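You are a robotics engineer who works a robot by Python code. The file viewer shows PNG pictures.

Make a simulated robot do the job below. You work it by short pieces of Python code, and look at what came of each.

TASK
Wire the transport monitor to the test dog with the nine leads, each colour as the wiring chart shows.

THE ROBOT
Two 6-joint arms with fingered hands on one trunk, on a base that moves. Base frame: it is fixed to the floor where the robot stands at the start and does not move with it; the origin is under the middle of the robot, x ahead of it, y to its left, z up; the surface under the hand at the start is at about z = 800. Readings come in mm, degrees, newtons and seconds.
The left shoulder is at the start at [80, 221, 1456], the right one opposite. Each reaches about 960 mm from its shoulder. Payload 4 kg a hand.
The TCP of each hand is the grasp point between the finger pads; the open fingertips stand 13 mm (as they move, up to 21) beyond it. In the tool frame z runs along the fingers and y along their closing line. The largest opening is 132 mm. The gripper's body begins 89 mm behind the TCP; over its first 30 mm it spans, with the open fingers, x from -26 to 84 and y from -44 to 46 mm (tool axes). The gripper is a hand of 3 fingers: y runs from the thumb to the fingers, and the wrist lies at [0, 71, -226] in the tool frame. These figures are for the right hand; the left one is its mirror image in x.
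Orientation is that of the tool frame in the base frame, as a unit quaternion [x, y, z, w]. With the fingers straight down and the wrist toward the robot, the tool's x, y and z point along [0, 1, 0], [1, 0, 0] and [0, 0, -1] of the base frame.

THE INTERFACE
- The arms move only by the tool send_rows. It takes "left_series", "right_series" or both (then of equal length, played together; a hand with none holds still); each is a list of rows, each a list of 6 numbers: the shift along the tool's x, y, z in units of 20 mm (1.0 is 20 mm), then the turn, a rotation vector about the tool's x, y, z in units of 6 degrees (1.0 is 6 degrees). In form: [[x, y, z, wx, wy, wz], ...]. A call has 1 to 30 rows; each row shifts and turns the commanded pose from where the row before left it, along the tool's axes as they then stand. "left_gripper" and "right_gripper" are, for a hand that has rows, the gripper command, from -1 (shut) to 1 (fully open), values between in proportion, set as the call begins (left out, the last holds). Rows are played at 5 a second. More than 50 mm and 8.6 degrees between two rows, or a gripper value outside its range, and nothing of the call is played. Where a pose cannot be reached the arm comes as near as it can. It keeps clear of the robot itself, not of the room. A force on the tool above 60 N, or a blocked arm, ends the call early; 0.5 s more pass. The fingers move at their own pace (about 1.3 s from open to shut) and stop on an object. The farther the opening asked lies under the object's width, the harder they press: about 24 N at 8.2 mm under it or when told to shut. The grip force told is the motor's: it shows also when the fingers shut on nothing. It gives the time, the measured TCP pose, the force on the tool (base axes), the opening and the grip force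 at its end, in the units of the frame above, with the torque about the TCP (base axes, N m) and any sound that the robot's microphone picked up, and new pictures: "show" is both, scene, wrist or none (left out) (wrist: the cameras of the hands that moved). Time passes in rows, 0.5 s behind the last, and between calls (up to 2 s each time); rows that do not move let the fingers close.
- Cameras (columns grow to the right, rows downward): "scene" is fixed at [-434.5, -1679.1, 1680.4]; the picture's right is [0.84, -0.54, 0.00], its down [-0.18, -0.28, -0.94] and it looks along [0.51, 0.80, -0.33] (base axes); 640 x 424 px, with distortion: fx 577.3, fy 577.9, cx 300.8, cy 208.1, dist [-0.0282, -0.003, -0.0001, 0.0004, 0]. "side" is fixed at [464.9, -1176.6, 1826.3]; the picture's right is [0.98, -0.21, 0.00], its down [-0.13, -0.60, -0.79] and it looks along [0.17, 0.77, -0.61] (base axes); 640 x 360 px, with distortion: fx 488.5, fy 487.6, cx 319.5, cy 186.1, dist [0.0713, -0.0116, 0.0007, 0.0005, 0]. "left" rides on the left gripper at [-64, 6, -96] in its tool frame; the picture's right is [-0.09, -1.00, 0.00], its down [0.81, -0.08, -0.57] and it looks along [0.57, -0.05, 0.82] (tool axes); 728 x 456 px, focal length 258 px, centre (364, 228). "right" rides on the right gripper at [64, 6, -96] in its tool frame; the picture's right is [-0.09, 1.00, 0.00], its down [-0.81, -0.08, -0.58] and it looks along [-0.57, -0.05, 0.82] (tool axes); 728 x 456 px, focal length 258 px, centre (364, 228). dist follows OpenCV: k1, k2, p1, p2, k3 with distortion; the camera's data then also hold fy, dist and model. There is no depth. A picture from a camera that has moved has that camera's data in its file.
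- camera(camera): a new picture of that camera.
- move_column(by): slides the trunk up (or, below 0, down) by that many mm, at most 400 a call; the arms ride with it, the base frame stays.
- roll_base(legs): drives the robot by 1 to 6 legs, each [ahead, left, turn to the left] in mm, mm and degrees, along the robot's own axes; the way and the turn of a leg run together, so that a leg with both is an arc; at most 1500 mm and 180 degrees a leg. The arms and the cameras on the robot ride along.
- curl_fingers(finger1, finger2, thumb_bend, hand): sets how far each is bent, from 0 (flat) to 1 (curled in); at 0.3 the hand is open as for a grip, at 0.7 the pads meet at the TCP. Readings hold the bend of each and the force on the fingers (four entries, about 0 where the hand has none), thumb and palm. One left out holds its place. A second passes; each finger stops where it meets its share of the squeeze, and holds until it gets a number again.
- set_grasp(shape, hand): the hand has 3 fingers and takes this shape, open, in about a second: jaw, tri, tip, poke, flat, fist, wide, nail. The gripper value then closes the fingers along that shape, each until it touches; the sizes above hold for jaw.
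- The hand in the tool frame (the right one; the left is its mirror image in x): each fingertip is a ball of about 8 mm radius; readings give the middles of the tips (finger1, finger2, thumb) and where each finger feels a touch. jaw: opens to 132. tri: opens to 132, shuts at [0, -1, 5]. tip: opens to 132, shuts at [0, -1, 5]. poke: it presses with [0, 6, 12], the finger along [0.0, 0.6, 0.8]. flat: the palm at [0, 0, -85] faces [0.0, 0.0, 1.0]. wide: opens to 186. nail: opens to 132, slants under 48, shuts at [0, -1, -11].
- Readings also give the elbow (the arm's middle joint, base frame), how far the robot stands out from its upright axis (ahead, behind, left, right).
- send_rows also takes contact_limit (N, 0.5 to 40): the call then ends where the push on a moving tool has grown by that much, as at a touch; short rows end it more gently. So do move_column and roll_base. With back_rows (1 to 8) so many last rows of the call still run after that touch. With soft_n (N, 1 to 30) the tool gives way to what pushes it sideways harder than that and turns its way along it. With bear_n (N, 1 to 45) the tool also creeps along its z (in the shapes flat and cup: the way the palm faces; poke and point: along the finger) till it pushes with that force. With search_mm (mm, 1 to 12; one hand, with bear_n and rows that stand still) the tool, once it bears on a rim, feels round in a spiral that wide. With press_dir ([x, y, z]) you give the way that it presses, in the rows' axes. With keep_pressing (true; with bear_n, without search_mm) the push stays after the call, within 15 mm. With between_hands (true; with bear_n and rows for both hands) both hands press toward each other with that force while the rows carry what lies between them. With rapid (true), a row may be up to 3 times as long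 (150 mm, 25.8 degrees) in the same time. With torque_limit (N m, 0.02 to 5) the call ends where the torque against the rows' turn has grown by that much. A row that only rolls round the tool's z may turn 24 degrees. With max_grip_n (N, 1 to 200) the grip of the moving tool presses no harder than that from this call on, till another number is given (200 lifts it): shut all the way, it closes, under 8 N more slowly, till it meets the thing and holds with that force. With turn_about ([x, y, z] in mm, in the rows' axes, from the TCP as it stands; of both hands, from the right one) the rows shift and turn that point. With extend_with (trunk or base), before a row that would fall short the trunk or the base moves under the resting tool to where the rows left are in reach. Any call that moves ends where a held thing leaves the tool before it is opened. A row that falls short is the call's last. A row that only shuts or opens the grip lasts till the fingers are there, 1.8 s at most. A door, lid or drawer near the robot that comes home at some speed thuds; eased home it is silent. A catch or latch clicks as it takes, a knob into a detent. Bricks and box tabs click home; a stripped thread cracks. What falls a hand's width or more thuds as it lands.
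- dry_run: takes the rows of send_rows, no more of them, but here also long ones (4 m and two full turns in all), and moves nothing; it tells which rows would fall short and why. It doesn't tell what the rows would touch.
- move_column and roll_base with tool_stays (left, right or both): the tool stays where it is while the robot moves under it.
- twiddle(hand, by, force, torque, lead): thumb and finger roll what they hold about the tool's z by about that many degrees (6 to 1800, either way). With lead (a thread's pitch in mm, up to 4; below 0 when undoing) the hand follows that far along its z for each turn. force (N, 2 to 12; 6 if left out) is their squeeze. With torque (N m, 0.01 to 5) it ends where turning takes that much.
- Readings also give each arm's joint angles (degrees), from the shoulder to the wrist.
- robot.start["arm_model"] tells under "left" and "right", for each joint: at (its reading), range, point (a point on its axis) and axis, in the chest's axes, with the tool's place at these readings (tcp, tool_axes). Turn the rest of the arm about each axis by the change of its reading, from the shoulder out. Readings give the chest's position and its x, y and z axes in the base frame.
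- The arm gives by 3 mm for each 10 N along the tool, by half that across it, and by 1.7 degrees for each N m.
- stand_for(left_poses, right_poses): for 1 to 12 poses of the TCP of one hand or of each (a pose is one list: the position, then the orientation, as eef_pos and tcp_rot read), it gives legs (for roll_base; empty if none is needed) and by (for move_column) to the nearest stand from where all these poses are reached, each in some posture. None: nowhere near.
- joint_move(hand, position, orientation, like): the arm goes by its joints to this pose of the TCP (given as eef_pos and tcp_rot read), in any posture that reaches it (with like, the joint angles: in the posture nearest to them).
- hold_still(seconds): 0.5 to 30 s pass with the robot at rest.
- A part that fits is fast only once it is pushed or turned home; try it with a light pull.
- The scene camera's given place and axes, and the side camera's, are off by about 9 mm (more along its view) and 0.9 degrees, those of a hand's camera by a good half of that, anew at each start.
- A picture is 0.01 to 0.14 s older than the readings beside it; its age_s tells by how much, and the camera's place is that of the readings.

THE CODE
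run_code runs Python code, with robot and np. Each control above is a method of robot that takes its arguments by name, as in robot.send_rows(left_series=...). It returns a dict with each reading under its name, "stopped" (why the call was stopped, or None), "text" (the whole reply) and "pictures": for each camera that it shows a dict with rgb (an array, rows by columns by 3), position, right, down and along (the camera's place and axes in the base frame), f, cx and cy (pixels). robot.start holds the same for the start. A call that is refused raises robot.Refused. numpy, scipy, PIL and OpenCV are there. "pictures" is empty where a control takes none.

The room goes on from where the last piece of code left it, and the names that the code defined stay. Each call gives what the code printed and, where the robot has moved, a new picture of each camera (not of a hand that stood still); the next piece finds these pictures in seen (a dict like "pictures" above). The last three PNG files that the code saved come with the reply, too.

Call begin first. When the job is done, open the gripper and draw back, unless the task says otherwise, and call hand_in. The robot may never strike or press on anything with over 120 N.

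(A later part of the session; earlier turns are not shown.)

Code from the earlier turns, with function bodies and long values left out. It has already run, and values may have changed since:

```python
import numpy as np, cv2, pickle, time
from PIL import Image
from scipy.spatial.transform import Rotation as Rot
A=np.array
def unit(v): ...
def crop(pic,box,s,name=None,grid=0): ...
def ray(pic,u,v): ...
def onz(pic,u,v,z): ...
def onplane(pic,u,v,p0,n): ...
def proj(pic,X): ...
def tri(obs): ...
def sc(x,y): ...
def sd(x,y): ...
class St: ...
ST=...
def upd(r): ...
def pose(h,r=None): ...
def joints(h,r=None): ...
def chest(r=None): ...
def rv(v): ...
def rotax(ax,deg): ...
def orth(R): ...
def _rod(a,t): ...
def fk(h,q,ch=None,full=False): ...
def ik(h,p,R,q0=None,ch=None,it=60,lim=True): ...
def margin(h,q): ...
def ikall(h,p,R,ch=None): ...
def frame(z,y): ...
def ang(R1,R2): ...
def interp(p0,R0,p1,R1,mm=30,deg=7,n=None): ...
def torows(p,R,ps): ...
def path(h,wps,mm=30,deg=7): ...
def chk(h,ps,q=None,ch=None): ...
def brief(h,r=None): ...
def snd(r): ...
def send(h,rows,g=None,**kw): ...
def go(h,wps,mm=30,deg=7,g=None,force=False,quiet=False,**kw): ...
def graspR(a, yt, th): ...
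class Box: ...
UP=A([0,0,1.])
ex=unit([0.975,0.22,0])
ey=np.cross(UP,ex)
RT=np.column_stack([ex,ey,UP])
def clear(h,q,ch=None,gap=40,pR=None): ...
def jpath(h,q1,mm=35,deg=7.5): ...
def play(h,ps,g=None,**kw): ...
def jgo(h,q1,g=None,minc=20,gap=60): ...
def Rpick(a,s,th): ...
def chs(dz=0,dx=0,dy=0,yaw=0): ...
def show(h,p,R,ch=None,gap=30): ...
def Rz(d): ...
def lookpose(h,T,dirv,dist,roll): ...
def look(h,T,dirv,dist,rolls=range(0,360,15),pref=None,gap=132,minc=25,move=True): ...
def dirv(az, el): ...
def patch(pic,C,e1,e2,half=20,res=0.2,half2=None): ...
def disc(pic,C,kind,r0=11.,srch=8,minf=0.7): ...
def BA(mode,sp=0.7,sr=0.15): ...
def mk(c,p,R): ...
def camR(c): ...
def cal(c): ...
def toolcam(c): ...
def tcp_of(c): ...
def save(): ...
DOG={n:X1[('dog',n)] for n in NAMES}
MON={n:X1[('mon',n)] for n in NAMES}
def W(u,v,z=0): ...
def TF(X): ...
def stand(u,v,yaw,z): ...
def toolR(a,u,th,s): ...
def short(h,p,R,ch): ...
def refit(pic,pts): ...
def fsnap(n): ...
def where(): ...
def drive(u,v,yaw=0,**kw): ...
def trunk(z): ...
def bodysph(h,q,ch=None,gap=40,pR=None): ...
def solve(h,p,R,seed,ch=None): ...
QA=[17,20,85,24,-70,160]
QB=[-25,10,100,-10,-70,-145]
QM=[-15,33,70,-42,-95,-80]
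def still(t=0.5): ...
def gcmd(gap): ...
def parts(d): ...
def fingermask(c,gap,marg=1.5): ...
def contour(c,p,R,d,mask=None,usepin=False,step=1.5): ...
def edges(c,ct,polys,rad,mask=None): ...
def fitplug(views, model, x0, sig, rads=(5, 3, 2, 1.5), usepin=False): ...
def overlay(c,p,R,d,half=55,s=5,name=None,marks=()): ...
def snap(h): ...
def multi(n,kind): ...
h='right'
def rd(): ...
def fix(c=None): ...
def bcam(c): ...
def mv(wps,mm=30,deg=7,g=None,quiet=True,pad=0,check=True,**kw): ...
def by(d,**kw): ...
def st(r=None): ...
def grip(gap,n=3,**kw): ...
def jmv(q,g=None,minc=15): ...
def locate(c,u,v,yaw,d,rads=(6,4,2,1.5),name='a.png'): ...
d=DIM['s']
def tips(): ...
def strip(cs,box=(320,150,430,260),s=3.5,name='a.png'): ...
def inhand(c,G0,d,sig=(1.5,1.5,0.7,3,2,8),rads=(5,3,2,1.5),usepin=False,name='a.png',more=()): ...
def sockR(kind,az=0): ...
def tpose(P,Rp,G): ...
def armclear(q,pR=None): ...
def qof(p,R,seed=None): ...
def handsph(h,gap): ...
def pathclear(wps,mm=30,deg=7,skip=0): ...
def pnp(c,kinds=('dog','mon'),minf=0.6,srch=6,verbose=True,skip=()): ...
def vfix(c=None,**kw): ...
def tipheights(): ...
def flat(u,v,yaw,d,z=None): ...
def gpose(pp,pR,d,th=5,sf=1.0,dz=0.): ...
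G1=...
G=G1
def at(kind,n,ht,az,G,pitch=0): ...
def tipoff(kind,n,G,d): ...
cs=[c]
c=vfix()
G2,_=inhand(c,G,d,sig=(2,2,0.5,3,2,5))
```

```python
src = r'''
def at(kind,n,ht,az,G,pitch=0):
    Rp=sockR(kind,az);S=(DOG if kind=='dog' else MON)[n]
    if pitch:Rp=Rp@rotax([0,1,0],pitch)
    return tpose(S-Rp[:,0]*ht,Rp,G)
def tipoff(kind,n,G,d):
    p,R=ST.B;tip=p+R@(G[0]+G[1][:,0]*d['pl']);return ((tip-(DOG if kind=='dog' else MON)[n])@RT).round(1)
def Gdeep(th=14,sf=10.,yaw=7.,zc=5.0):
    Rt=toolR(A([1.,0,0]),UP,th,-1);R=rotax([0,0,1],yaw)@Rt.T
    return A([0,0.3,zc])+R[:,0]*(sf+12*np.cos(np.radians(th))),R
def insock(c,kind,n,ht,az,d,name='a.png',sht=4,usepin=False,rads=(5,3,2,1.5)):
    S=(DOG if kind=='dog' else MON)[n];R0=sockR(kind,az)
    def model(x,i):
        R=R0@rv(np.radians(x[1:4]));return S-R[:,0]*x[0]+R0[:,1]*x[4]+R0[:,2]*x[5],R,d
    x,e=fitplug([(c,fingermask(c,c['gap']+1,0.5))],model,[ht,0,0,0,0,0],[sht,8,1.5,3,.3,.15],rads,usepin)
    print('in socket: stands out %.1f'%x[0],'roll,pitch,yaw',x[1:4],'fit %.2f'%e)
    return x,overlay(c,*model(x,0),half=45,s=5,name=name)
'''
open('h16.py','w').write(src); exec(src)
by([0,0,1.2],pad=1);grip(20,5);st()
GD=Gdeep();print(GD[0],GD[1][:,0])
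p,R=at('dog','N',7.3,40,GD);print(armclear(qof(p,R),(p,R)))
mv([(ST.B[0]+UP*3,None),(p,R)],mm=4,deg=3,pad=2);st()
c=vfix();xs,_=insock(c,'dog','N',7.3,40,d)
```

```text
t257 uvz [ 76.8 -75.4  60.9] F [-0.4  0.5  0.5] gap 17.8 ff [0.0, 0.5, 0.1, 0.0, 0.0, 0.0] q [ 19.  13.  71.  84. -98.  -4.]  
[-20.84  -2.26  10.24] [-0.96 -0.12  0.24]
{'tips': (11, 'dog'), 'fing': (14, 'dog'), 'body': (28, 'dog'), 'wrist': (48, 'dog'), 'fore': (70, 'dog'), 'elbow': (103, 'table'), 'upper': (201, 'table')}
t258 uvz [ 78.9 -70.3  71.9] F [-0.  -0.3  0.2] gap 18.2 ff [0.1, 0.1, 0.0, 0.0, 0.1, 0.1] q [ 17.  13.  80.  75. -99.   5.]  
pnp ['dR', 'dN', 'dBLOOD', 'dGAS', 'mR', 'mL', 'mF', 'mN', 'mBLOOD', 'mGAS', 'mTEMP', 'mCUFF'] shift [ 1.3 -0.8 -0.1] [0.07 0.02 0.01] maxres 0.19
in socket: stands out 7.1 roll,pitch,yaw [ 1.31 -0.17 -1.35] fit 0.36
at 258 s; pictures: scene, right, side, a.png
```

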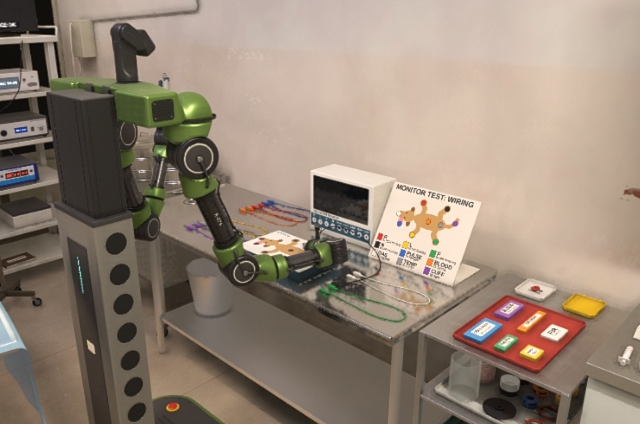

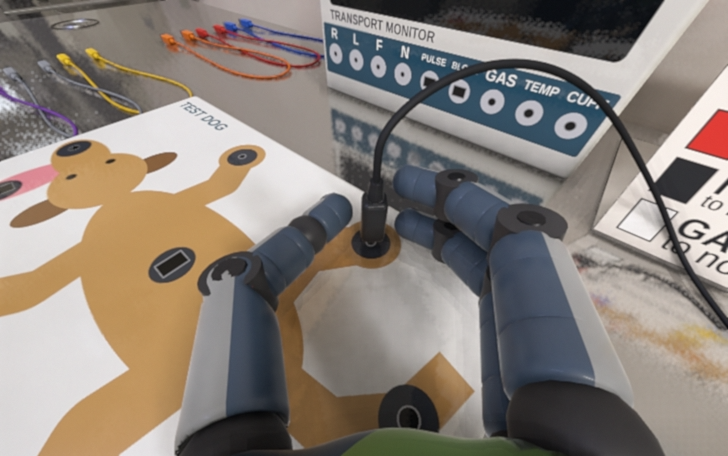

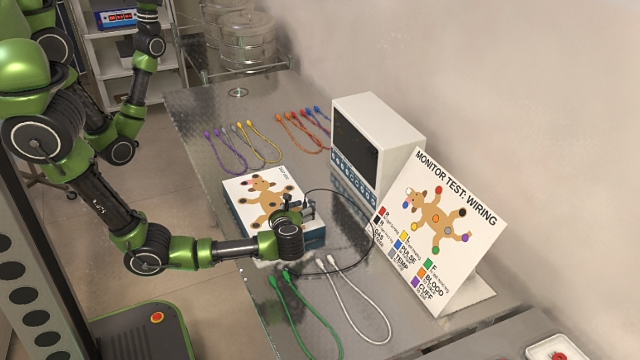

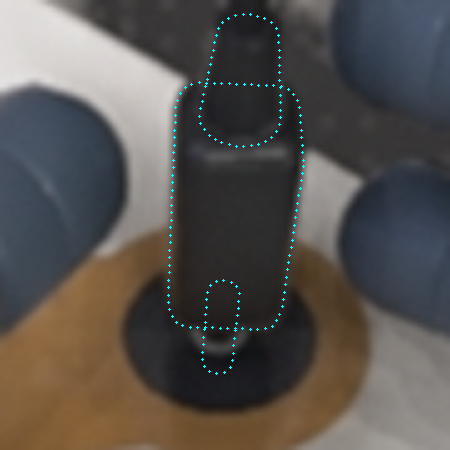

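```python
mv(at('dog','N',xs[0],40,GD),pad=1)
grip(0,8,max_grip_n=14);st();tips()
for k in range(10):
    r=by([0,0,-1.3],pad=3)
    print(k,(A(r['right_mean force'])@RT).round(1),r['right_finger forces'],TF(rd()[0]),snd(r))
    if r['right_mean force'][2]>12:break
print(r['text'][-300:])
c=vfix();xs,_=insock(c,'dog','N',1,40,d);tips()
```

```text
t261 uvz [ 78.5 -70.5  71.9] F [-0.   0.3  0.4] gap 7.3 ff [5.6, 3.9, 0.0, 0.0, 10.2, 0.0] q [ 17.  13.  80.  75. -99.   4.]  
   tips [[11.8, 11.5, 6.6], [-12.2, 12.1, 4.9], [0.1, -12.1, 3.5]] touch [[9.0, 7.2, 5.0], [-10.9, 6.2, 5.2], [-0.6, -5.2, 4.0]] gf 9.9
0 [-0.1  1.   2.1] [7.7, 5.0, 0.0, 0.0, 13.2, 0.0] [ 78.15 -72.99  72.5 ] 
1 [-0.6  0.7  4.1] [8.4, 5.2, 0.0, 0.0, 13.9, 0.1] [ 78.41 -72.74  72.  ] 
2 [-0.   0.9  5.8] [8.7, 5.7, 0.0, 0.0, 13.7, 0.0] [ 79.76 -71.3   69.3 ] 
3 [-0.2  0.7  7. ] [9.2, 5.7, 0.1, 0.0, 13.5, 0.0] [ 77.82 -71.28  69.4 ] 
4 [-0.5  0.5  8.7] [9.6, 5.3, 0.1, 0.0, 13.4, 0.0] [ 77.87 -71.49  69.  ] 
5 [-0.8  0.1 10. ] [10.0, 5.4, 0.0, 0.1, 13.6, 0.0] [ 78.24 -71.68  67.8 ] 
6 [-1.   0.9  7.9] [9.9, 5.1, 0.0, 0.0, 14.6, 0.0] [ 78.96 -72.15  65.4 ] heard: snap
7 [-0.3  0.7  8.2] [10.3, 5.2, 0.0, 0.1, 14.4, 0.0] [ 79.69 -72.52  65.5 ] 
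8 [-1.5  1.7 11.2] [11.1, 4.8, 0.0, 0.0, 15.1, 0.1] [ 79.77 -72.64  65.3 ] 
9 [-0.4  0.8 13.8] [11.9, 5.1, 0.0, 0.0, 14.6, 0.1] [ 79.57 -72.59  65.1 ] 
turn about the tool's z of: [160.0, -170.0]
trunk travel left (down, up): [-569.0, 271.0]
robot x, y, heading: [-0.9, -32.9, 12.7]
stands out: [670.0, 290.0, 485.0, 412.0]
chest position: [-0.3, -33.0, 1317.3]
chest axes: [[0.9758, 0.2188, -0.0007], [-0.2188, 0.9758, -0.0006], [0.0005, 0.0007, 1.0]]
pnp ['dR', 'dBLOOD', 'dGAS', 'dCUFF', 'mR', 'mL', 'mF', 'mN', 'mBLOOD', 'mGAS', 'mTEMP', 'mCUFF'] shift [0.4 0.7 0.1] [0.07 0.1  0.06] maxres 0.48
in socket: stands out 0.9 roll,pitch,yaw [-2.49 -0.41 -0.58] fit 0.33
   tips [[12.5, 11.2, 4.8], [-12.2, 11.0, 4.4], [0.1, -12.1, 3.5]] touch [[8.5, 7.1, 4.4], [-11.2, 4.7, 3.4], [-1.1, -5.8, 4.1]] gf 13.9
at 270 s; pictures: scene, right, side, a.png
```

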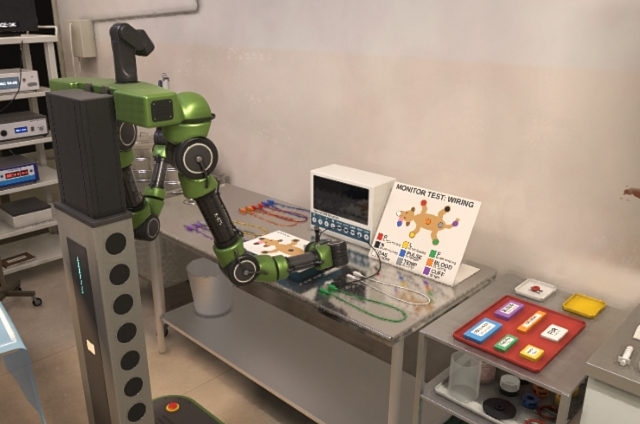

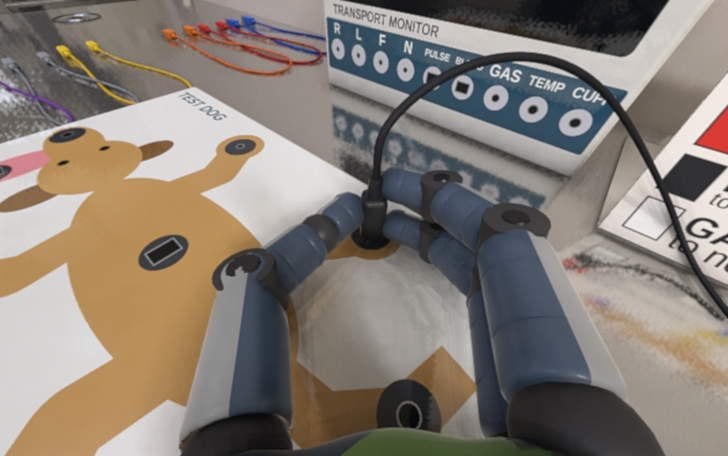

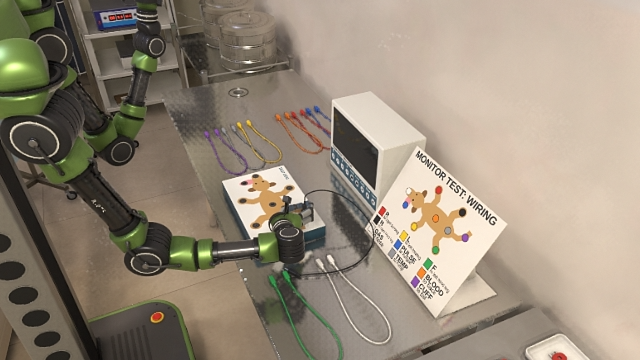

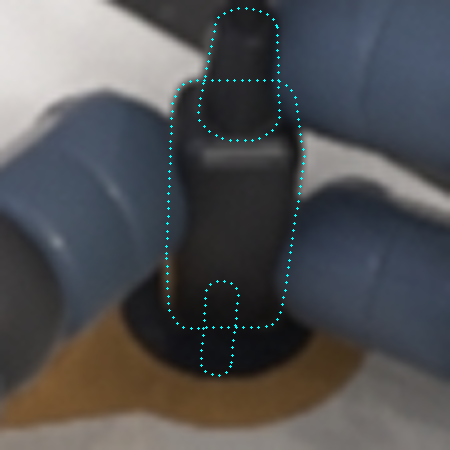

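```python
by([0,0,6.3],mm=3,pad=3);st()
grip(24,5,max_grip_n=200);c=vfix();xs,_=insock(c,'dog','N',0.5,40,d,name=None)
p,R=ST.B
mv([(p-R[:,2]*60,R),(p-R[:,2]*90+UP*90,R)]);st()
drive(-470,-230)
q=qof(W(-30,-270,90),toolR(ey,UP,-20,-1),QB);print(q)
ps,qs=jpath(h,q,deg=7);print(len(ps),min(clear(h,x,gap=30) for x in qs),TF(A([p for p,R in ps]))[::4].round(0).tolist())
```

```text
t271 uvz [ 79.6 -72.7  66. ] F [-1.   1.8  1. ] gap 6.7 ff [7.8, 5.1, 0.0, 0.1, 14.0, 0.0] q [ 17.  13.  79.  75. -99.   3.]  
pnp ['dR', 'dN', 'dBLOOD', 'dGAS', 'dCUFF', 'mR', 'mL', 'mF', 'mN', 'mBLOOD', 'mGAS', 'mTEMP', 'mCUFF'] shift [-1.1  0.2 -0. ] [-0.    0.12  0.08] maxres 0.51
in socket: stands out 1.0 roll,pitch,yaw [ 0.43  0.09 -0.44] fit 0.32
t275 uvz [  11.7 -129.   176.5] F [-0.3 -0.3  0.2] gap 25.0 ff [0.1, 0.0, 0.0, 0.0, 0.0, 0.0] q [  27.    8.  104.   82. -113.   21.]  
base [-468.39 -238.55   -0.22]  
[ -42.82    7.88  115.37  -39.39  -98.63 -159.6 ]
32 (38.0, 'table', 'hand20') [[112.0, -444.0, 175.0], [117.0, -375.0, 164.0], [100.0, -310.0, 146.0], [70.0, -259.0, 122.0], [35.0, -230.0, 94.0], [4.0, -223.0, 70.0], [-17.0, -234.0, 59.0], [-27.0, -255.0, 70.0]]
at 278 s; pictures: scene, right, left, side
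```

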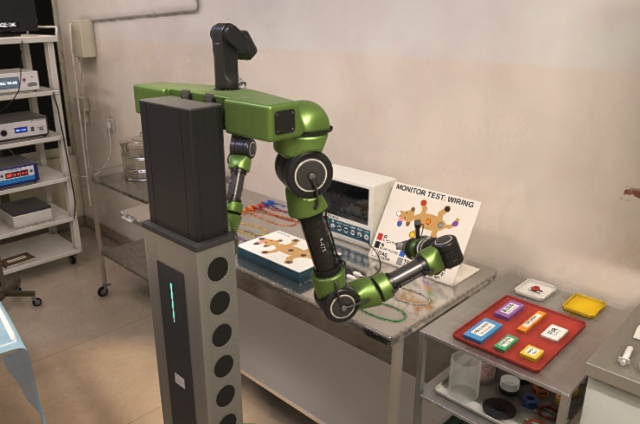

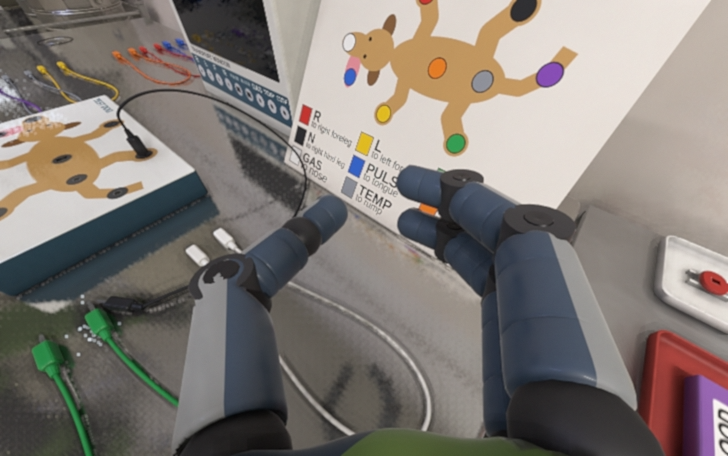

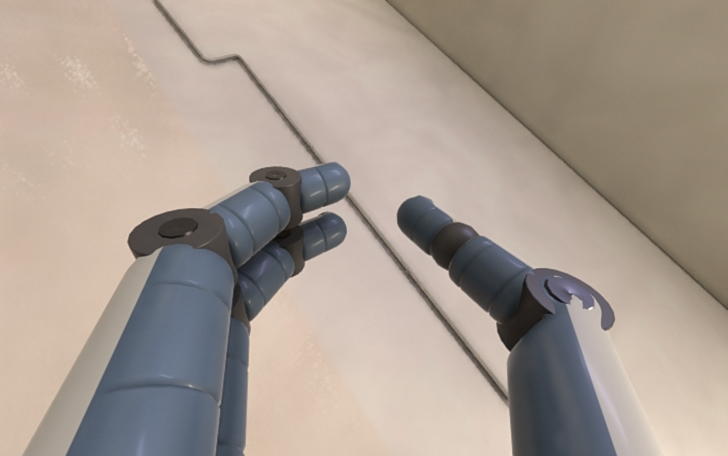

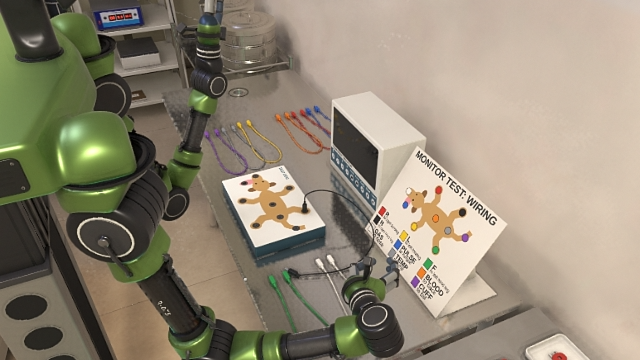

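```python
p,R=ST.B=rd()
mv((p+UP*70-ex*60,R))
drive(-440,150);ST.B=rd()
q=qof(W(-20,-270,80),Rz(55)@toolR(ey,UP,-20,-1),QA);print(q)
qm=qof(W(-20,-270,220),Rz(55)@toolR(ey,UP,-20,-1),QA)
ps,qs=jpath(h,qm,deg=7);print(len(ps),min(clear(h,x,gap=30) for x in qs),TF(A([p for p,R in ps]))[::4].round(0).tolist())
jmv(qm,g=gcmd(70),minc=90);jmv(q)
c=fix()
```

```text
Traceback (most recent call last):
  File "code47", line 3, in <module>
    mv((p+UP*70-ex*60,R))
    ~~^^^^^^^^^^^^^^^^^^^
RuntimeError: path not reachable e=11.5 jump=5 q=[  31.07    5.03  120.45   89.97 -115.     36.25]
at 278 s; pictures: none, as the robot has not moved
```

```python
QN=[15,10,125,50,-70,90];print(TF(fk(h,QN)[0]))
jmv(QN,minc=60)
drive(-440,150);ST.B=rd()
q=qof(W(-20,-270,80),Rz(55)@toolR(ey,UP,-20,-1),QA);print(q)
qm=qof(W(-20,-270,220),Rz(55)@toolR(ey,UP,-20,-1),QA)
ps,qs=jpath(h,qm,deg=7);print(len(ps),min(clear(h,x,gap=30) for x in qs),TF(A([p for p,R in ps]))[::4].round(0).tolist())
jmv(qm,g=gcmd(70),minc=90);jmv(q)
c=fix()
```

```text
[ 176.66 -513.35  281.23]
right t281 p [ 862.8 -460.5 1078.9] F [-0.8 -1.3 -0.9] gap 25.0 gf 0.1 q [ 15.  10. 125.  50. -70.  90.]  
base [-442.73  146.44   -0.12]  
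[  41.17   -4.14  127.68   43.43 -103.98   94.8 ]
Traceback (most recent call last):
  File "code48", line 6, in <module>
    qm=qof(W(-20,-270,220),Rz(55)@toolR(ey,UP,-20,-1),QA)
RuntimeError: no ik [  41.37   12.34  138.54   52.47 -115.    116.74] 39.8
at 284 s; pictures: scene, right, left, side
```

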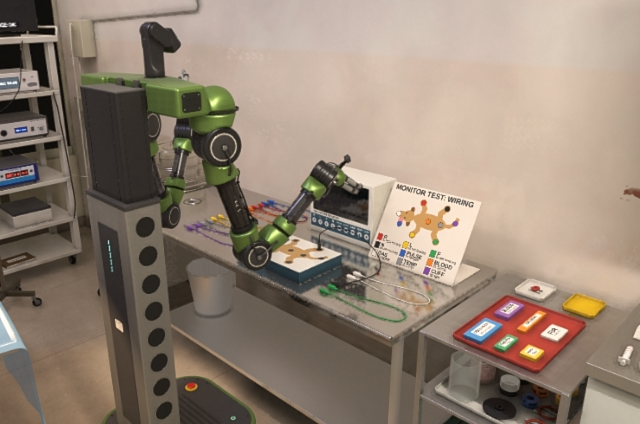

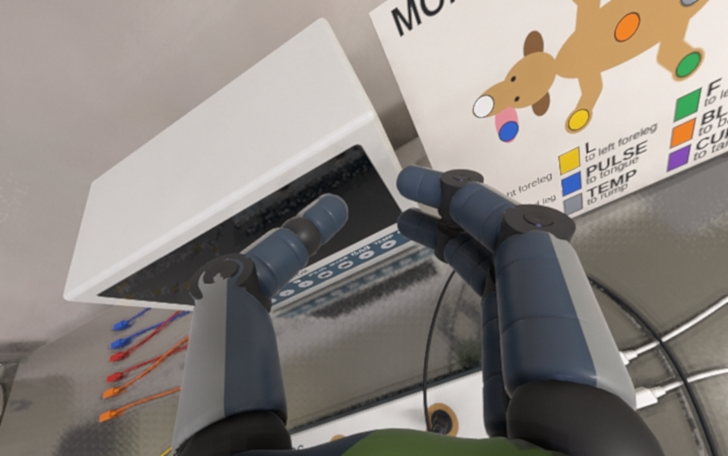

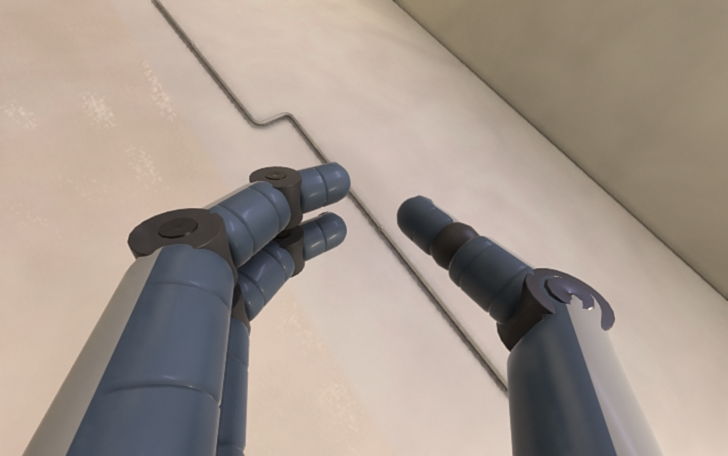

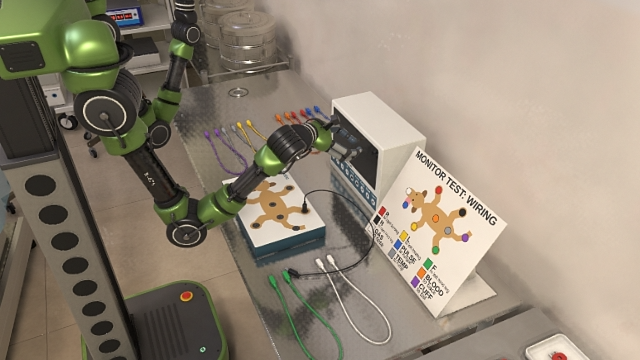

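```python
src = r'''
MOFF=A([4.3,0.5,-5.7])
def wplan(pts,q1,s0=0.,s1=1.,N=160,start=None):
    """TCP along the polyline (belief frame), wrist joints blend from now to q1 between fractions s0..s1"""
    q0=joints(h) if start is None else start;pm,Rm=fk(h,q0)
    if start is None:p0,R0=ST.B
    else:p0,R0=pm+MOFF,Rm
    dR=R0@Rm.T;off0=p0-pm;pe,Re=fk(h,q1)
    PP=A([p0]+[A(x,float) for x in pts]+[pe+MOFF]);L=np.r_[0,np.cumsum(np.linalg.norm(np.diff(PP,axis=0),axis=1))];L/=L[-1]
    q=q0.copy();out=[]
    for s in np.linspace(0,1,N+1)[1:]:
        X=A([np.interp(s,L,PP[:,i]) for i in range(3)]);w=np.clip((s-s0)/(s1-s0),0,1)
        q[3:]=q0[3:]+(q1[3:]-q0[3:])*w;off=off0*(1-s)+MOFF*s
        for it in range(20):
            p,R,pt,ax=fk(h,q,full=True);e=X-off-p
            if np.linalg.norm(e)<0.05:break
            J=np.cross(ax[:3],p-pt[:3]).T;q[:3]+=np.clip(np.degrees(np.linalg.solve(J.T@J+50*np.eye(3),J.T@e)),-10,10)
        if np.linalg.norm(e)>2 or margin(h,q)<1:raise RuntimeError('wplan fails at s=%.2f q=%s e=%.0f'%(s,q.round(0),np.linalg.norm(e)))
        out.append((X,rv(Rot.from_matrix(dR).as_rotvec()*(1-s))@R,q.copy()))
    return out
PLUGS=[]   # standing dog plugs, as obstacles
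def obst(q,pR,gap=12):
    X,nm=bodysph(h,q,None,gap,pR);best=(999,'','')
    for n in PLUGS:
        S=DOG[n];dz=np.maximum(X[:,2]-(S[2]+ST.hplug),0);dd=np.hypot(np.linalg.norm(X[:,:2]-S[:2],axis=1),dz)-X[:,3]-7;i=int(dd.argmin())
        if dd[i]<best[0]:best=(round(float(dd[i]),1),'plug'+n,nm[i]+str(i))
    return best
ST.hplug=70
def wgo(pts,q1,s0=0.,s1=1.,mm=25,deg=6,g=None,minc=12,minp=5,gap=14,dry=False,**kw):
    out=wplan(pts,A(q1,float),s0,s1);n=len(out)
    mid=out[max(1,n//12):-max(1,n//12):3]
    c=min(clear(h,q,gap=gap,pR=(p,R)) for p,R,q in mid);o=min(obst(q,(p,R),gap) for p,R,q in out[::3])
    print('wgo clearance',c,o,'min|j5| %.0f'%min(abs(q[4]) for _,_,q in out),'elbow z %.0f'%min(fk(h,q,full=True)[2][2][2] for _,_,q in out[::8]))
    if dry:return out
    if c[0]<minc or o[0]<minp:raise RuntimeError('too near')
    ps=[];pl,Rl=ST.B
    for k,(p,R,q) in enumerate(out):
        if k==n-1 or np.linalg.norm(out[k+1][0]-pl)>mm or ang(out[k+1][1],Rl)>deg:ps.append((p,R));pl,Rl=p,R
    return mv(ps,mm=45,deg=8.4,g=g,pad=2,check=False,**kw)
def topview(u,v,yaw,z=75,th=-20):
    return W(u,v,z),Rz(yaw)@toolR(ey,UP,th,-1)
'''
open('h17.py','w').write(src); exec(src)
PLUGS[:]=['N']
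q=qof(*topview(-25,-265,55),QA)
wgo([W(0,-230,230)],q,g=gcmd(70),gap=70);st()
c=fix()
```

```text
Traceback (most recent call last):
  File "code49", line 47, in <module>
    wgo([W(0,-230,230)],q,g=gcmd(70),gap=70);st()
    ~~~^^^^^^^^^^^^^^^^^^^^^^^^^^^^^^^^^^^^^
RuntimeError: wplan fails at s=0.47 q=[ 31.  -7. 146.  47. -86.  92.] e=0
at 284 s; pictures: none, as the robot has not moved
```

```python
trunk(1400);ST.B=rd()
q=qof(*topview(-25,-265,55),QA);print(q)
wgo([W(30,-250,230)],q,g=gcmd(70),gap=70);st()
c=fix()
p,R=at('mon','N',8,0,G,-3);qq=qof(p,R,QM);print(qq,armclear(qq,(p,R)))
```

```text
[ 40.94  -9.84 117.59  41.79 -92.18  84.15]
wgo clearance (79.9, 'dog', 'hand20') (145.5, 'plugN', 'hand26') min|j5| 70 elbow z 1023
t289 uvz [ -24.5 -265.2   73.6] F [-0.5  0.2 -0.5] gap 68.1 ff [0.1, 0.1, 0.0, 0.0, 0.0, 0.0] q [ 41. -10. 117.  42. -91.  83.]  
[-18.03  47.38  33.74 -39.95 -89.12 -66.64] {'tips': (0, 'mon'), 'fing': (1, 'mon'), 'body': (5, 'mon'), 'wrist': (6, 'mon'), 'fore': (8, 'mon'), 'elbow': (215, 'dog'), 'upper': (267, 'dog')}
at 289 s; pictures: scene, right, left, side
```

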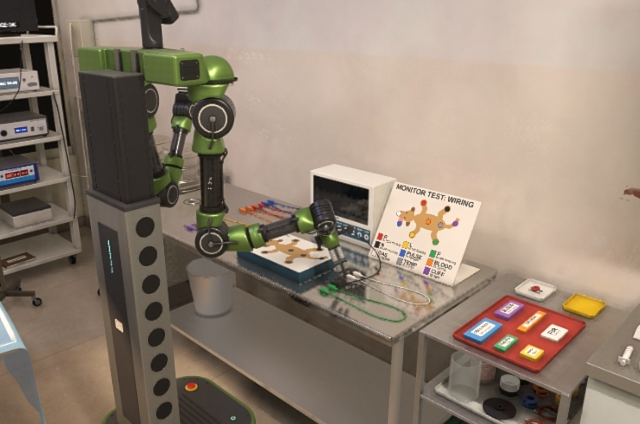

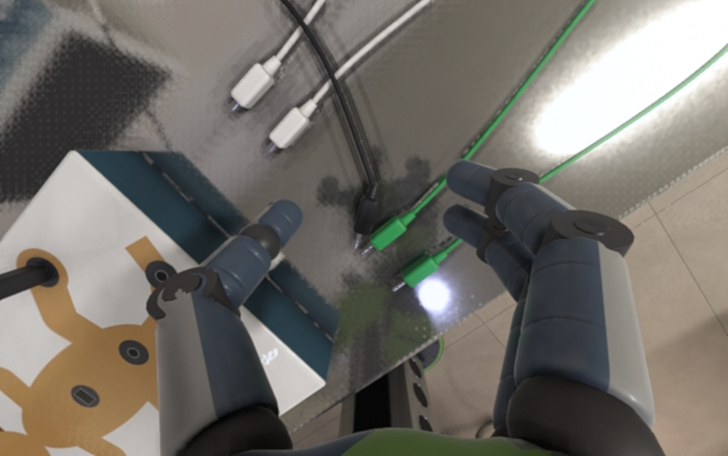

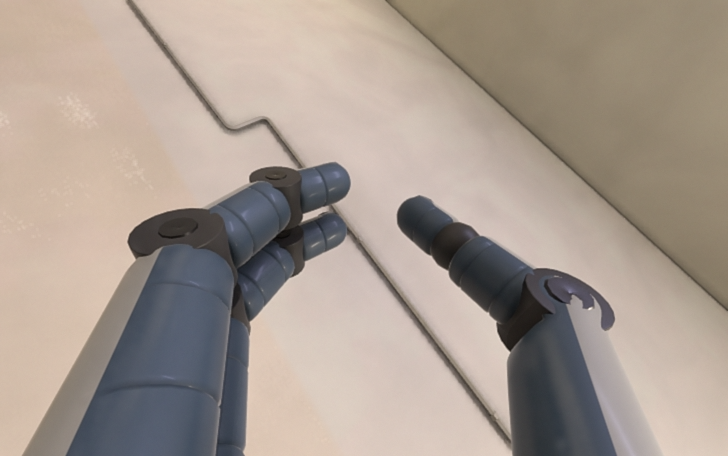

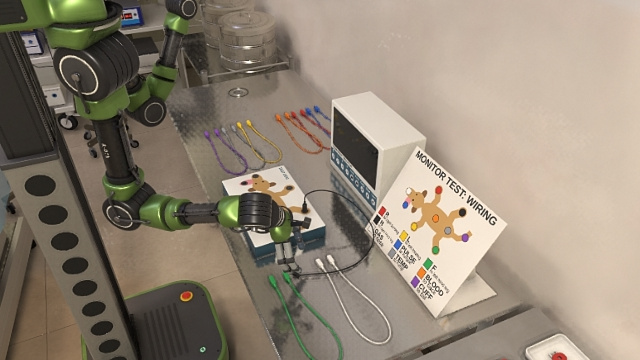

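```python
src = r'''
def plan(c,u,v,hu=60,hv=None,z=808,res=0.2,name='a.png',step=20,marks=()):
    hv=hv or hu
    im=patch(c,W(u,v,z-800),-ey,-ex,hv,res,half2=hu).copy();Hh,Ww=im.shape[:2]
    px=lambda U,V:(int(round(Ww//2-(V-v)/res)),int(round(Hh//2-(U-u)/res)))
    for U in range(int(np.ceil((u-hu)/step)*step),int(u+hu),step):
        cv2.putText(im,str(U),(2,px(U,v)[1]+4),0,0.4,(255,255,0),1)
        for Vv in range(int(np.ceil((v-hv)/step)*step),int(v+hv),step):cv2.drawMarker(im,px(U,Vv),(255,255,0),cv2.MARKER_CROSS,4,1)
    for Vv in range(int(np.ceil((v-hv)/step)*step),int(v+hv),step):cv2.putText(im,str(Vv),(px(u,Vv)[0]-14,11),0,0.4,(255,255,0),1)
    for U,Vv,r in marks:cv2.circle(im,px(U,Vv),int(r/res),(255,0,255),1)
    if name:Image.fromarray(im).save(name)
    return im
'''
open('h18.py','w').write(src); exec(src)
ST.zs=799.0
plan(c,-35,-265,65,70);
```

```text
at 289 s; pictures: a.png
```

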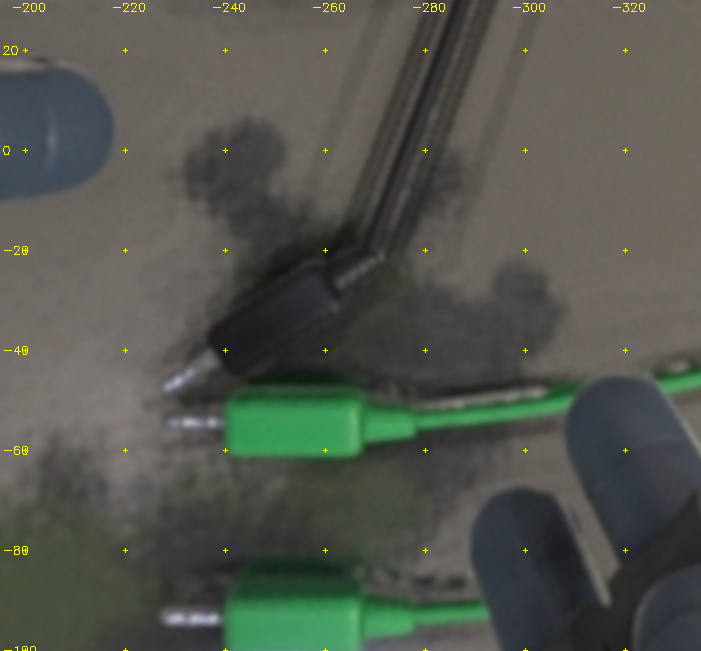

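```python
src = r'''
def tipdrag(u0,v0,u1,v1,yaw,ztop,f=2.0,th=25):
    R=Rz(yaw)@toolR(ey,UP,th,-1);grip(30,3,max_grip_n=200);t=A([12,23.,5])
    P0=W(u0,v0,ztop-800+9)-R@t
    mv([(P0+UP*25,R),(P0+UP*5,R)],pad=1);fix()
    mv((P0+UP*4,R),pad=1)
    mv((P0-UP*5,R),mm=1.5,contact_limit=1.6)
    p=ST.B[0];print('touch at',(p-P0)[2].round(1))
    mv((p+W(u1,v1)-W(u0,v0),R),mm=4,bear_n=f,press_dir=[float(x) for x in R.T@-UP]);st()
    by([0,0,30])
'''
open('h19.py','w').write(src); exec(src)
x,_=locate(c,-40,-239,31,d,name=None)
pp,pR=flat(*x,d);m=TF(pp-pR[:,0]*15);e=TF(pp-pR[:,0]*50)
tipdrag(m[0],m[1],e[0]+4,e[1],35,811)
mv(topview(-10,-285,35,z=60,th=-10),g=gcmd(60),pad=2)
c=fix();plan(c,-20,-280,60,65);
```

```text
plug [ -41.51 -238.94   39.87] fit 0.37
t296 uvz [ -19.2 -230.1   30. ] F [ 0.4 -0.1 -0.2] gap 28.5 ff [0.0, 0.0, 0.1, 0.0, 0.0, 0.0] q [  39.    9.   88.   46. -102.  123.] STOP:stopped in row 5 (right hand): the force on the tool changed by as much as was asked; the commanded pose now l 
touch at 0.2
t298 uvz [   6.8 -258.1   27.8] F [-0.2  0.9 -0.1] gap 28.2 ff [0.1, 0.1, 0.0, 0.1, 0.0, 0.0] q [  39.   15.   80.   46. -101.  121.]
at 301 s; pictures: scene, right, side, a.png
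```

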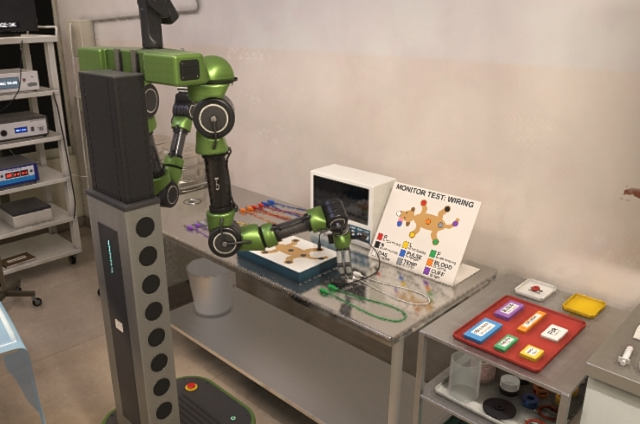

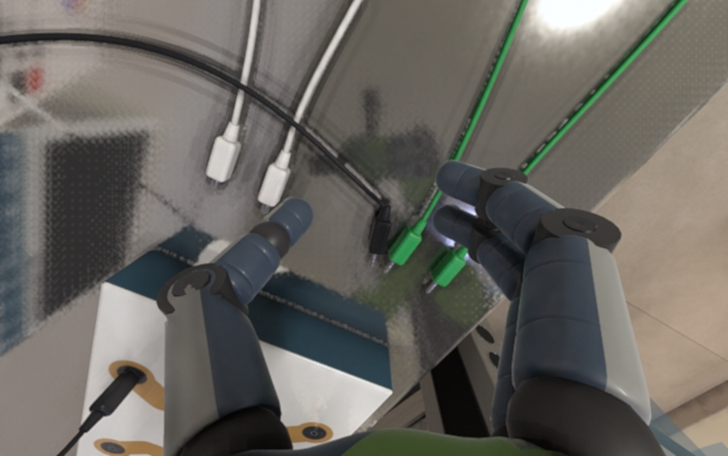

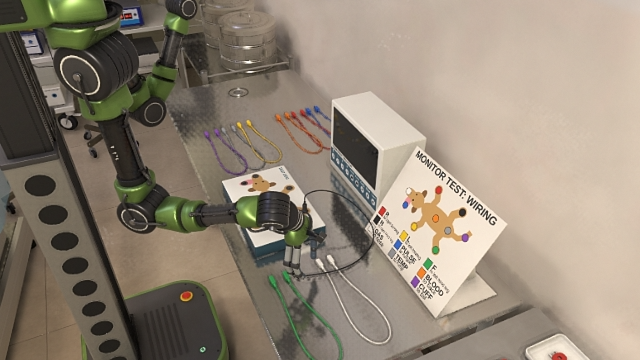

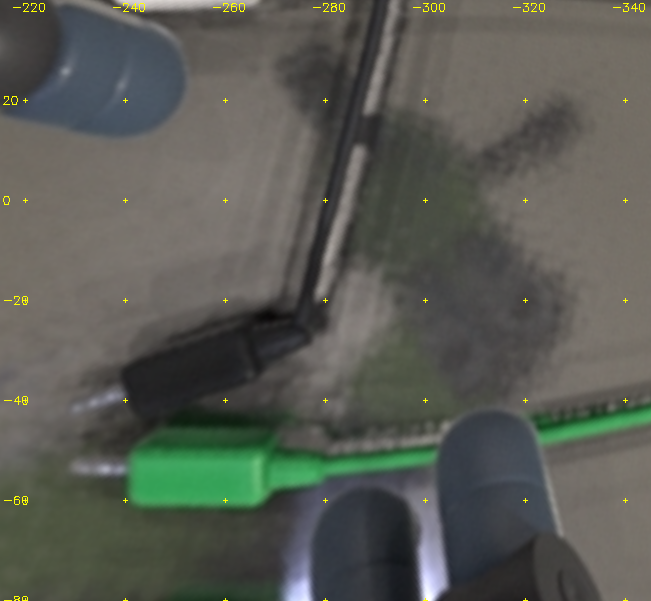

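```python
src = r'''
def sweep(pts,yaw,zs=None,th=35,gap=30,lift=35,ht=10.5,lim=3):
    """rear fingertip (finger1) along the points (u,v), its centre ht over the surface"""
    zs=ST.zs if zs is None else zs
    R=Rz(yaw)@toolR(ey,UP,th,-1);t=A([12,gap/2+7.5,5])
    PP=[W(u,v,zs-800+ht)-R@t for u,v in pts]
    mv((PP[0]+UP*lift,R),g=gcmd(gap),pad=2,max_grip_n=200);fix()
    mv((PP[0]+UP*14,R),pad=1)
    r=mv((PP[0],R),mm=2.5,contact_limit=2)
    dz=ST.B[0][2]-PP[0][2]+(0.7 if r['stopped'] else 0)
    if r['stopped']:print('stopped %.1f high'%dz)
    mv([(p+UP*dz,R) for p in PP[1:]],mm=4,contact_limit=lim);st()
    by([0,0,lift])
'''
open('h20.py','w').write(src); exec(src)
sweep([(-39,-273),(-52,-262),(-60,-250),(-62,-238)],10)
mv(topview(-30,-268,25,z=60,th=-10),g=gcmd(60),pad=2)
c=fix();plan(c,-45,-265,60,65);
```

```text
t309 uvz [ -40.1 -227.3   20.5] F [-0.2  0.6  0.7] gap 29.4 ff [0.1, 0.0, 0.1, 0.0, 0.0, 0.0] q [ 47.   3.  90.  51. -93. 139.]
at 312 s; pictures: scene, right, side, a.png
```

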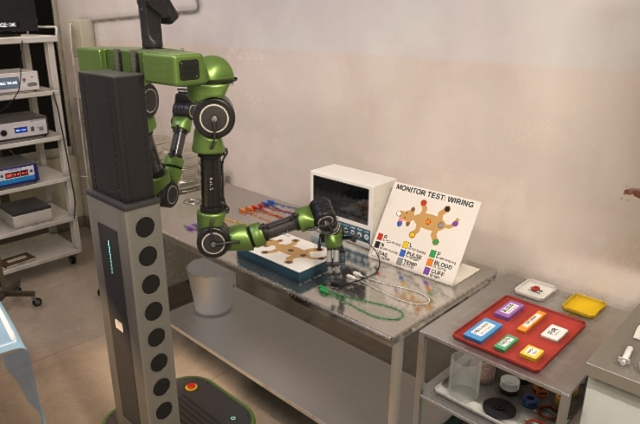

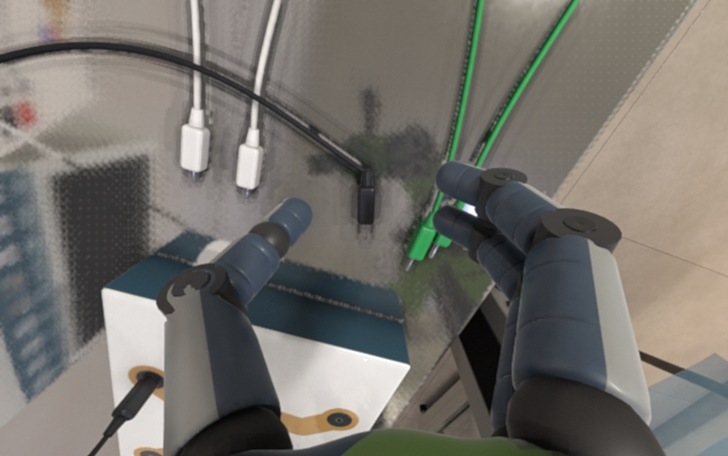

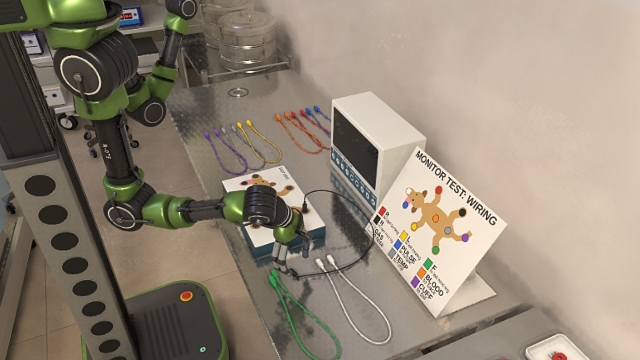

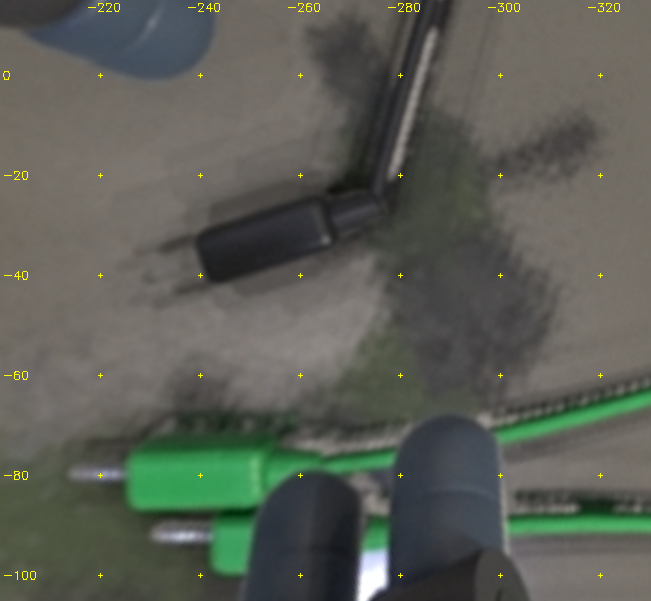

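```python
src = r'''
def gpose(pp,pR,d,th=6,sf=None,dz=0.):
    if sf is None:sf=d['L']/2-12
    a,u=pR[:,0],pR[:,2];R=toolR(a,u,th,-1);t=np.radians(th)
    roll=np.degrees((12*np.sin(t)-0.2)/28.)
    Rr=rotax(a,abs(roll))
    if ((Rr@R[:,1])@u)*roll<0:Rr=Rr.T
    R=Rr@R
    mid=pp-a*(sf+12*np.cos(t))+u*(-d['H']/2+9.9+12*np.sin(t)-14*np.sin(np.radians(roll))+dz)
    return mid-5.0*R[:,2],R
def prepick(x,d,th=6,sf=None,gap=30,via=None):
    pp,pR=flat(*x,d);gp,gR=gpose(pp,pR,d,th,sf)
    mv(([(gp+UP*via,gR)] if via else [])+[(gp+UP*20,gR)],g=gcmd(gap),pad=2,max_grip_n=200)
    c=fix();return locate(c,*x,d,rads=(5,3,2,1.5),name=None)
def pick(x,d,th=6,sf=None,f=6,gap=7,lift=12,name='a.png',pre=None):
    pp,pR=flat(*x,d);gp,gR=gpose(pp,pR,d,th,sf)
    mv((gp+UP*12,gR),g=gcmd(d['W']+gap),pad=2)
    mv((gp+UP*4,gR),mm=4,contact_limit=2.5)
    r=mv((gp-UP*5,gR),mm=1.5,contact_limit=2.2)
    print('touch %.1f over plan'%(ST.B[0]-gp)[2]);by([0,0,-0.8],pad=2)
    ca=snap(h);tch=ST.r.get('right_touch');print(ST.r['right_finger forces'],tch)
    # plug pose in the tool from the picture before closing, its height from the touch
    G0=(gR.T@(pp-gp),gR.T@pR)
    G0,_=inhand(ca,G0,d,sig=(2,2,0.3,.5,.3,3),name=None)
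    grip(0,8,max_grip_n=f)
    by([0,0,lift],mm=4,pad=2);st();tips()
    cb=snap(h);mid=G0[0]-G0[1][:,0]*13;G0=(G0[0]-[0,mid[1],0],G0[1])
    G,im=inhand(cb,G0,d,sig=(1,2,0.5,3,1,6),name=None)
    Image.fromarray(np.hstack(([cv2.resize(pre,(450,450))] if pre is not None else [])+[im])).save(name)
    return G
'''
open('h21.py','w').write(src); exec(src)
x,im=prepick((-36.5,-240,18),d)
G=pick(x,d,pre=im)
```

```text
plug [ -36.6  -239.11   17.03] fit 0.44
t317 uvz [ -33.7 -251.9   13.4] F [0.1 1.1 0.8] gap 18.4 ff [0.0, 0.1, 0.0, 0.0, 0.0, 0.0] q [ 38.  -4. 104.  34. -82. 127.] STOP:stopped in row 5 (right hand): the force on the tool changed by as much as was asked; the commanded pose now l 
touch -2.3 over plan
[0.0, 0.0, 0.1, 0.1, 1.1, 0.1] [None, None, [5.2, -19.4, 14.4]]
in hand dx [ 0.85  0.54 -0.07 -0.02  0.01  0.73] fit 0.28 front [-13.21   0.59  11.14] axis [-0.99  0.01  0.1 ]
t321 uvz [ -32.4 -252.3   24.8] F [-0.5  0.6  0.2] gap 10.2 ff [2.8, 2.7, 0.1, 0.0, 5.5, 0.0] q [ 38.  -4. 106.  34. -83. 128.]  
   tips [[12.5, 12.1, 5.2], [-12.0, 12.8, 5.1], [0.1, -13.1, 4.5]] touch [[10.6, 5.9, 5.4], [-12.2, 5.2, 4.5], [-0.2, -6.8, 3.6]] gf 5.8
in hand dx [ 0.32  0.24  0.02 -0.32 -0.19 -0.1 ] fit 0.38 front [-13.53   0.39  11.11] axis [-0.99  0.01  0.1 ]
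at 321 s; pictures: scene, right, side, a.png
```

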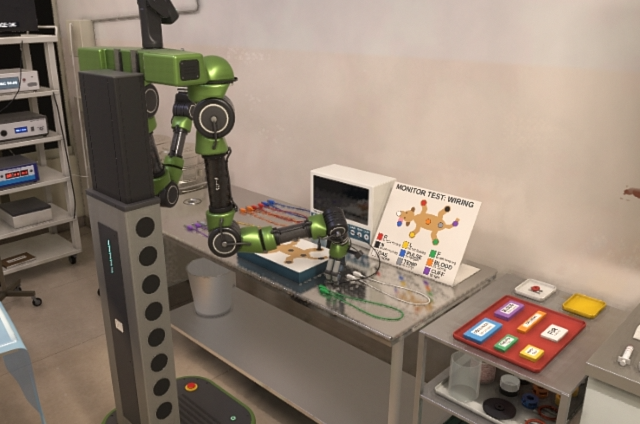

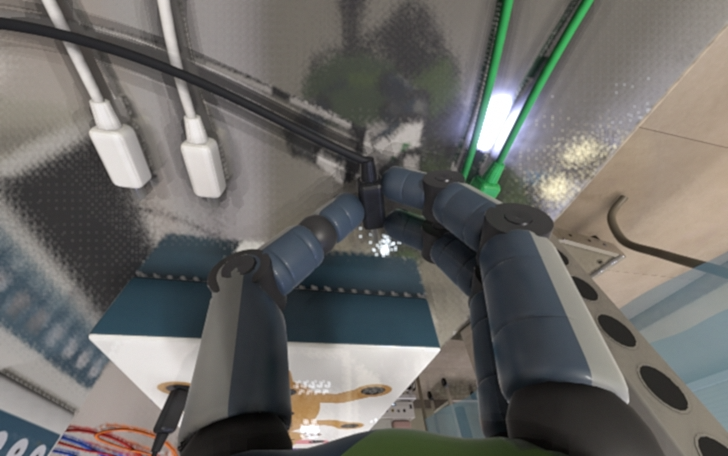

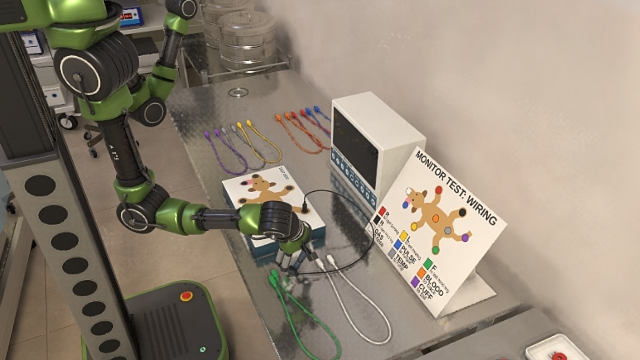

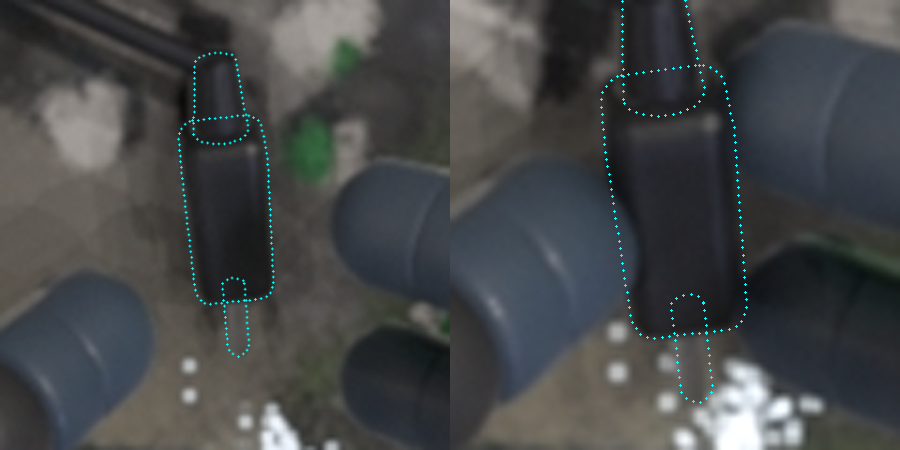

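```python
p,R=at('mon','N',55,0,G,-2);q1=qof(p,R,QM);print(q1)
pts=[W(-25,-255,130),W(130,-190,220),W(205,0,170),p+UP*50]
out=wgo(pts,q1,0.1,0.85,dry=True)
for P_,R_,q_ in out[::16]:print(TF(P_).round(0),'pin',(R_@G[1][:,0]@RT).round(1),'z',(R_[:,2]@RT).round(1),q_.round(0))
```

```text
[-18.78  33.62  58.81 -37.94 -97.83 -71.44]
wgo clearance (50.2, 'mon', 'hand10') (60.5, 'plugN', 'hand26') min|j5| 83 elbow z 1023
[ -32. -252.   28.] pin [-0.3  1.  -0. ] z [-0.1  0.1 -1. ] [ 38.  -4. 107.  34. -83. 128.]
[ -28. -254.   91.] pin [-0.3  0.9 -0.2] z [ 0.1 -0.  -1. ] [ 37.  -8. 120.  33. -83. 126.]
[  -4. -246.  142.] pin [-0.7  0.5 -0.6] z [ 0.2 -0.4 -0.9] [ 27. -11. 129.  24. -85. 100.]
[  48. -224.  172.] pin [-0.8 -0.1 -0.6] z [ 0.5 -0.6 -0.7] [ 16. -10. 129.  14. -87.  73.]
[ 100. -203.  203.] pin [-0.6 -0.6 -0.5] z [ 0.7 -0.5 -0.5] [ 10.  -7. 127.   4. -89.  47.]
[ 140. -166.  214.] pin [-0.3 -0.9 -0.1] z [ 0.9 -0.4 -0.4] [  5.  -4. 124.  -5. -91.  20.]
[ 163. -108.  198.] pin [ 0.1 -1.   0.2] z [ 0.9 -0.1 -0.4] [ -2.  -1. 120. -15. -93.  -7.]
[185. -50. 183.] pin [ 0.5 -0.7  0.5] z [ 0.8  0.1 -0.6] [ -8.   5. 113. -24. -95. -33.]
[207.   5. 163.] pin [ 0.8 -0.3  0.5] z [ 0.6  0.2 -0.8] [-14.  14. 102. -34. -97. -60.]
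[218.  44. 113.] pin [ 1.  -0.   0.3] z [ 0.4  0.1 -0.9] [-18.  24.  83. -38. -98. -71.]
at 321 s; pictures: none, as the robot has not moved
```

```python
r=wgo(pts,q1,0.1,0.85,mm=15,deg=4);st();tips()
c=vfix();G1,_=inhand(c,G,d,sig=(1,1.5,0.5,3,1.5,4),usepin=True)
```

```text
wgo clearance (50.2, 'mon', 'hand10') (60.5, 'plugN', 'hand26') min|j5| 83 elbow z 1023
t349 uvz [218.7  49.9  58.7] F [ 0.4 -0.4 -0.4] gap 9.8 ff [2.8, 2.5, 0.0, 0.0, 5.3, 0.0] q [-18.  33.  61. -38. -98. -72.]  
   tips [[12.5, 12.1, 5.2], [-12.0, 12.9, 5.8], [0.4, -13.4, 3.1]] touch [[11.4, 6.3, 4.7], [-11.8, 6.0, 4.9], [0.4, -6.2, 3.9]] gf 5.7
pnp ['mF', 'mN', 'mPULSE', 'mTEMP', 'mCUFF'] shift [-0.3  0.5  0.1] [0.03 0.01 0.17] maxres 0.15
in hand dx [-0.07 -0.14 -0.22 -1.09 -0.24 -0.22] fit 0.38 front [-13.45   0.17  11.23] axis [-0.99  0.01  0.1 ]
at 349 s; pictures: scene, right, side, a.png
```

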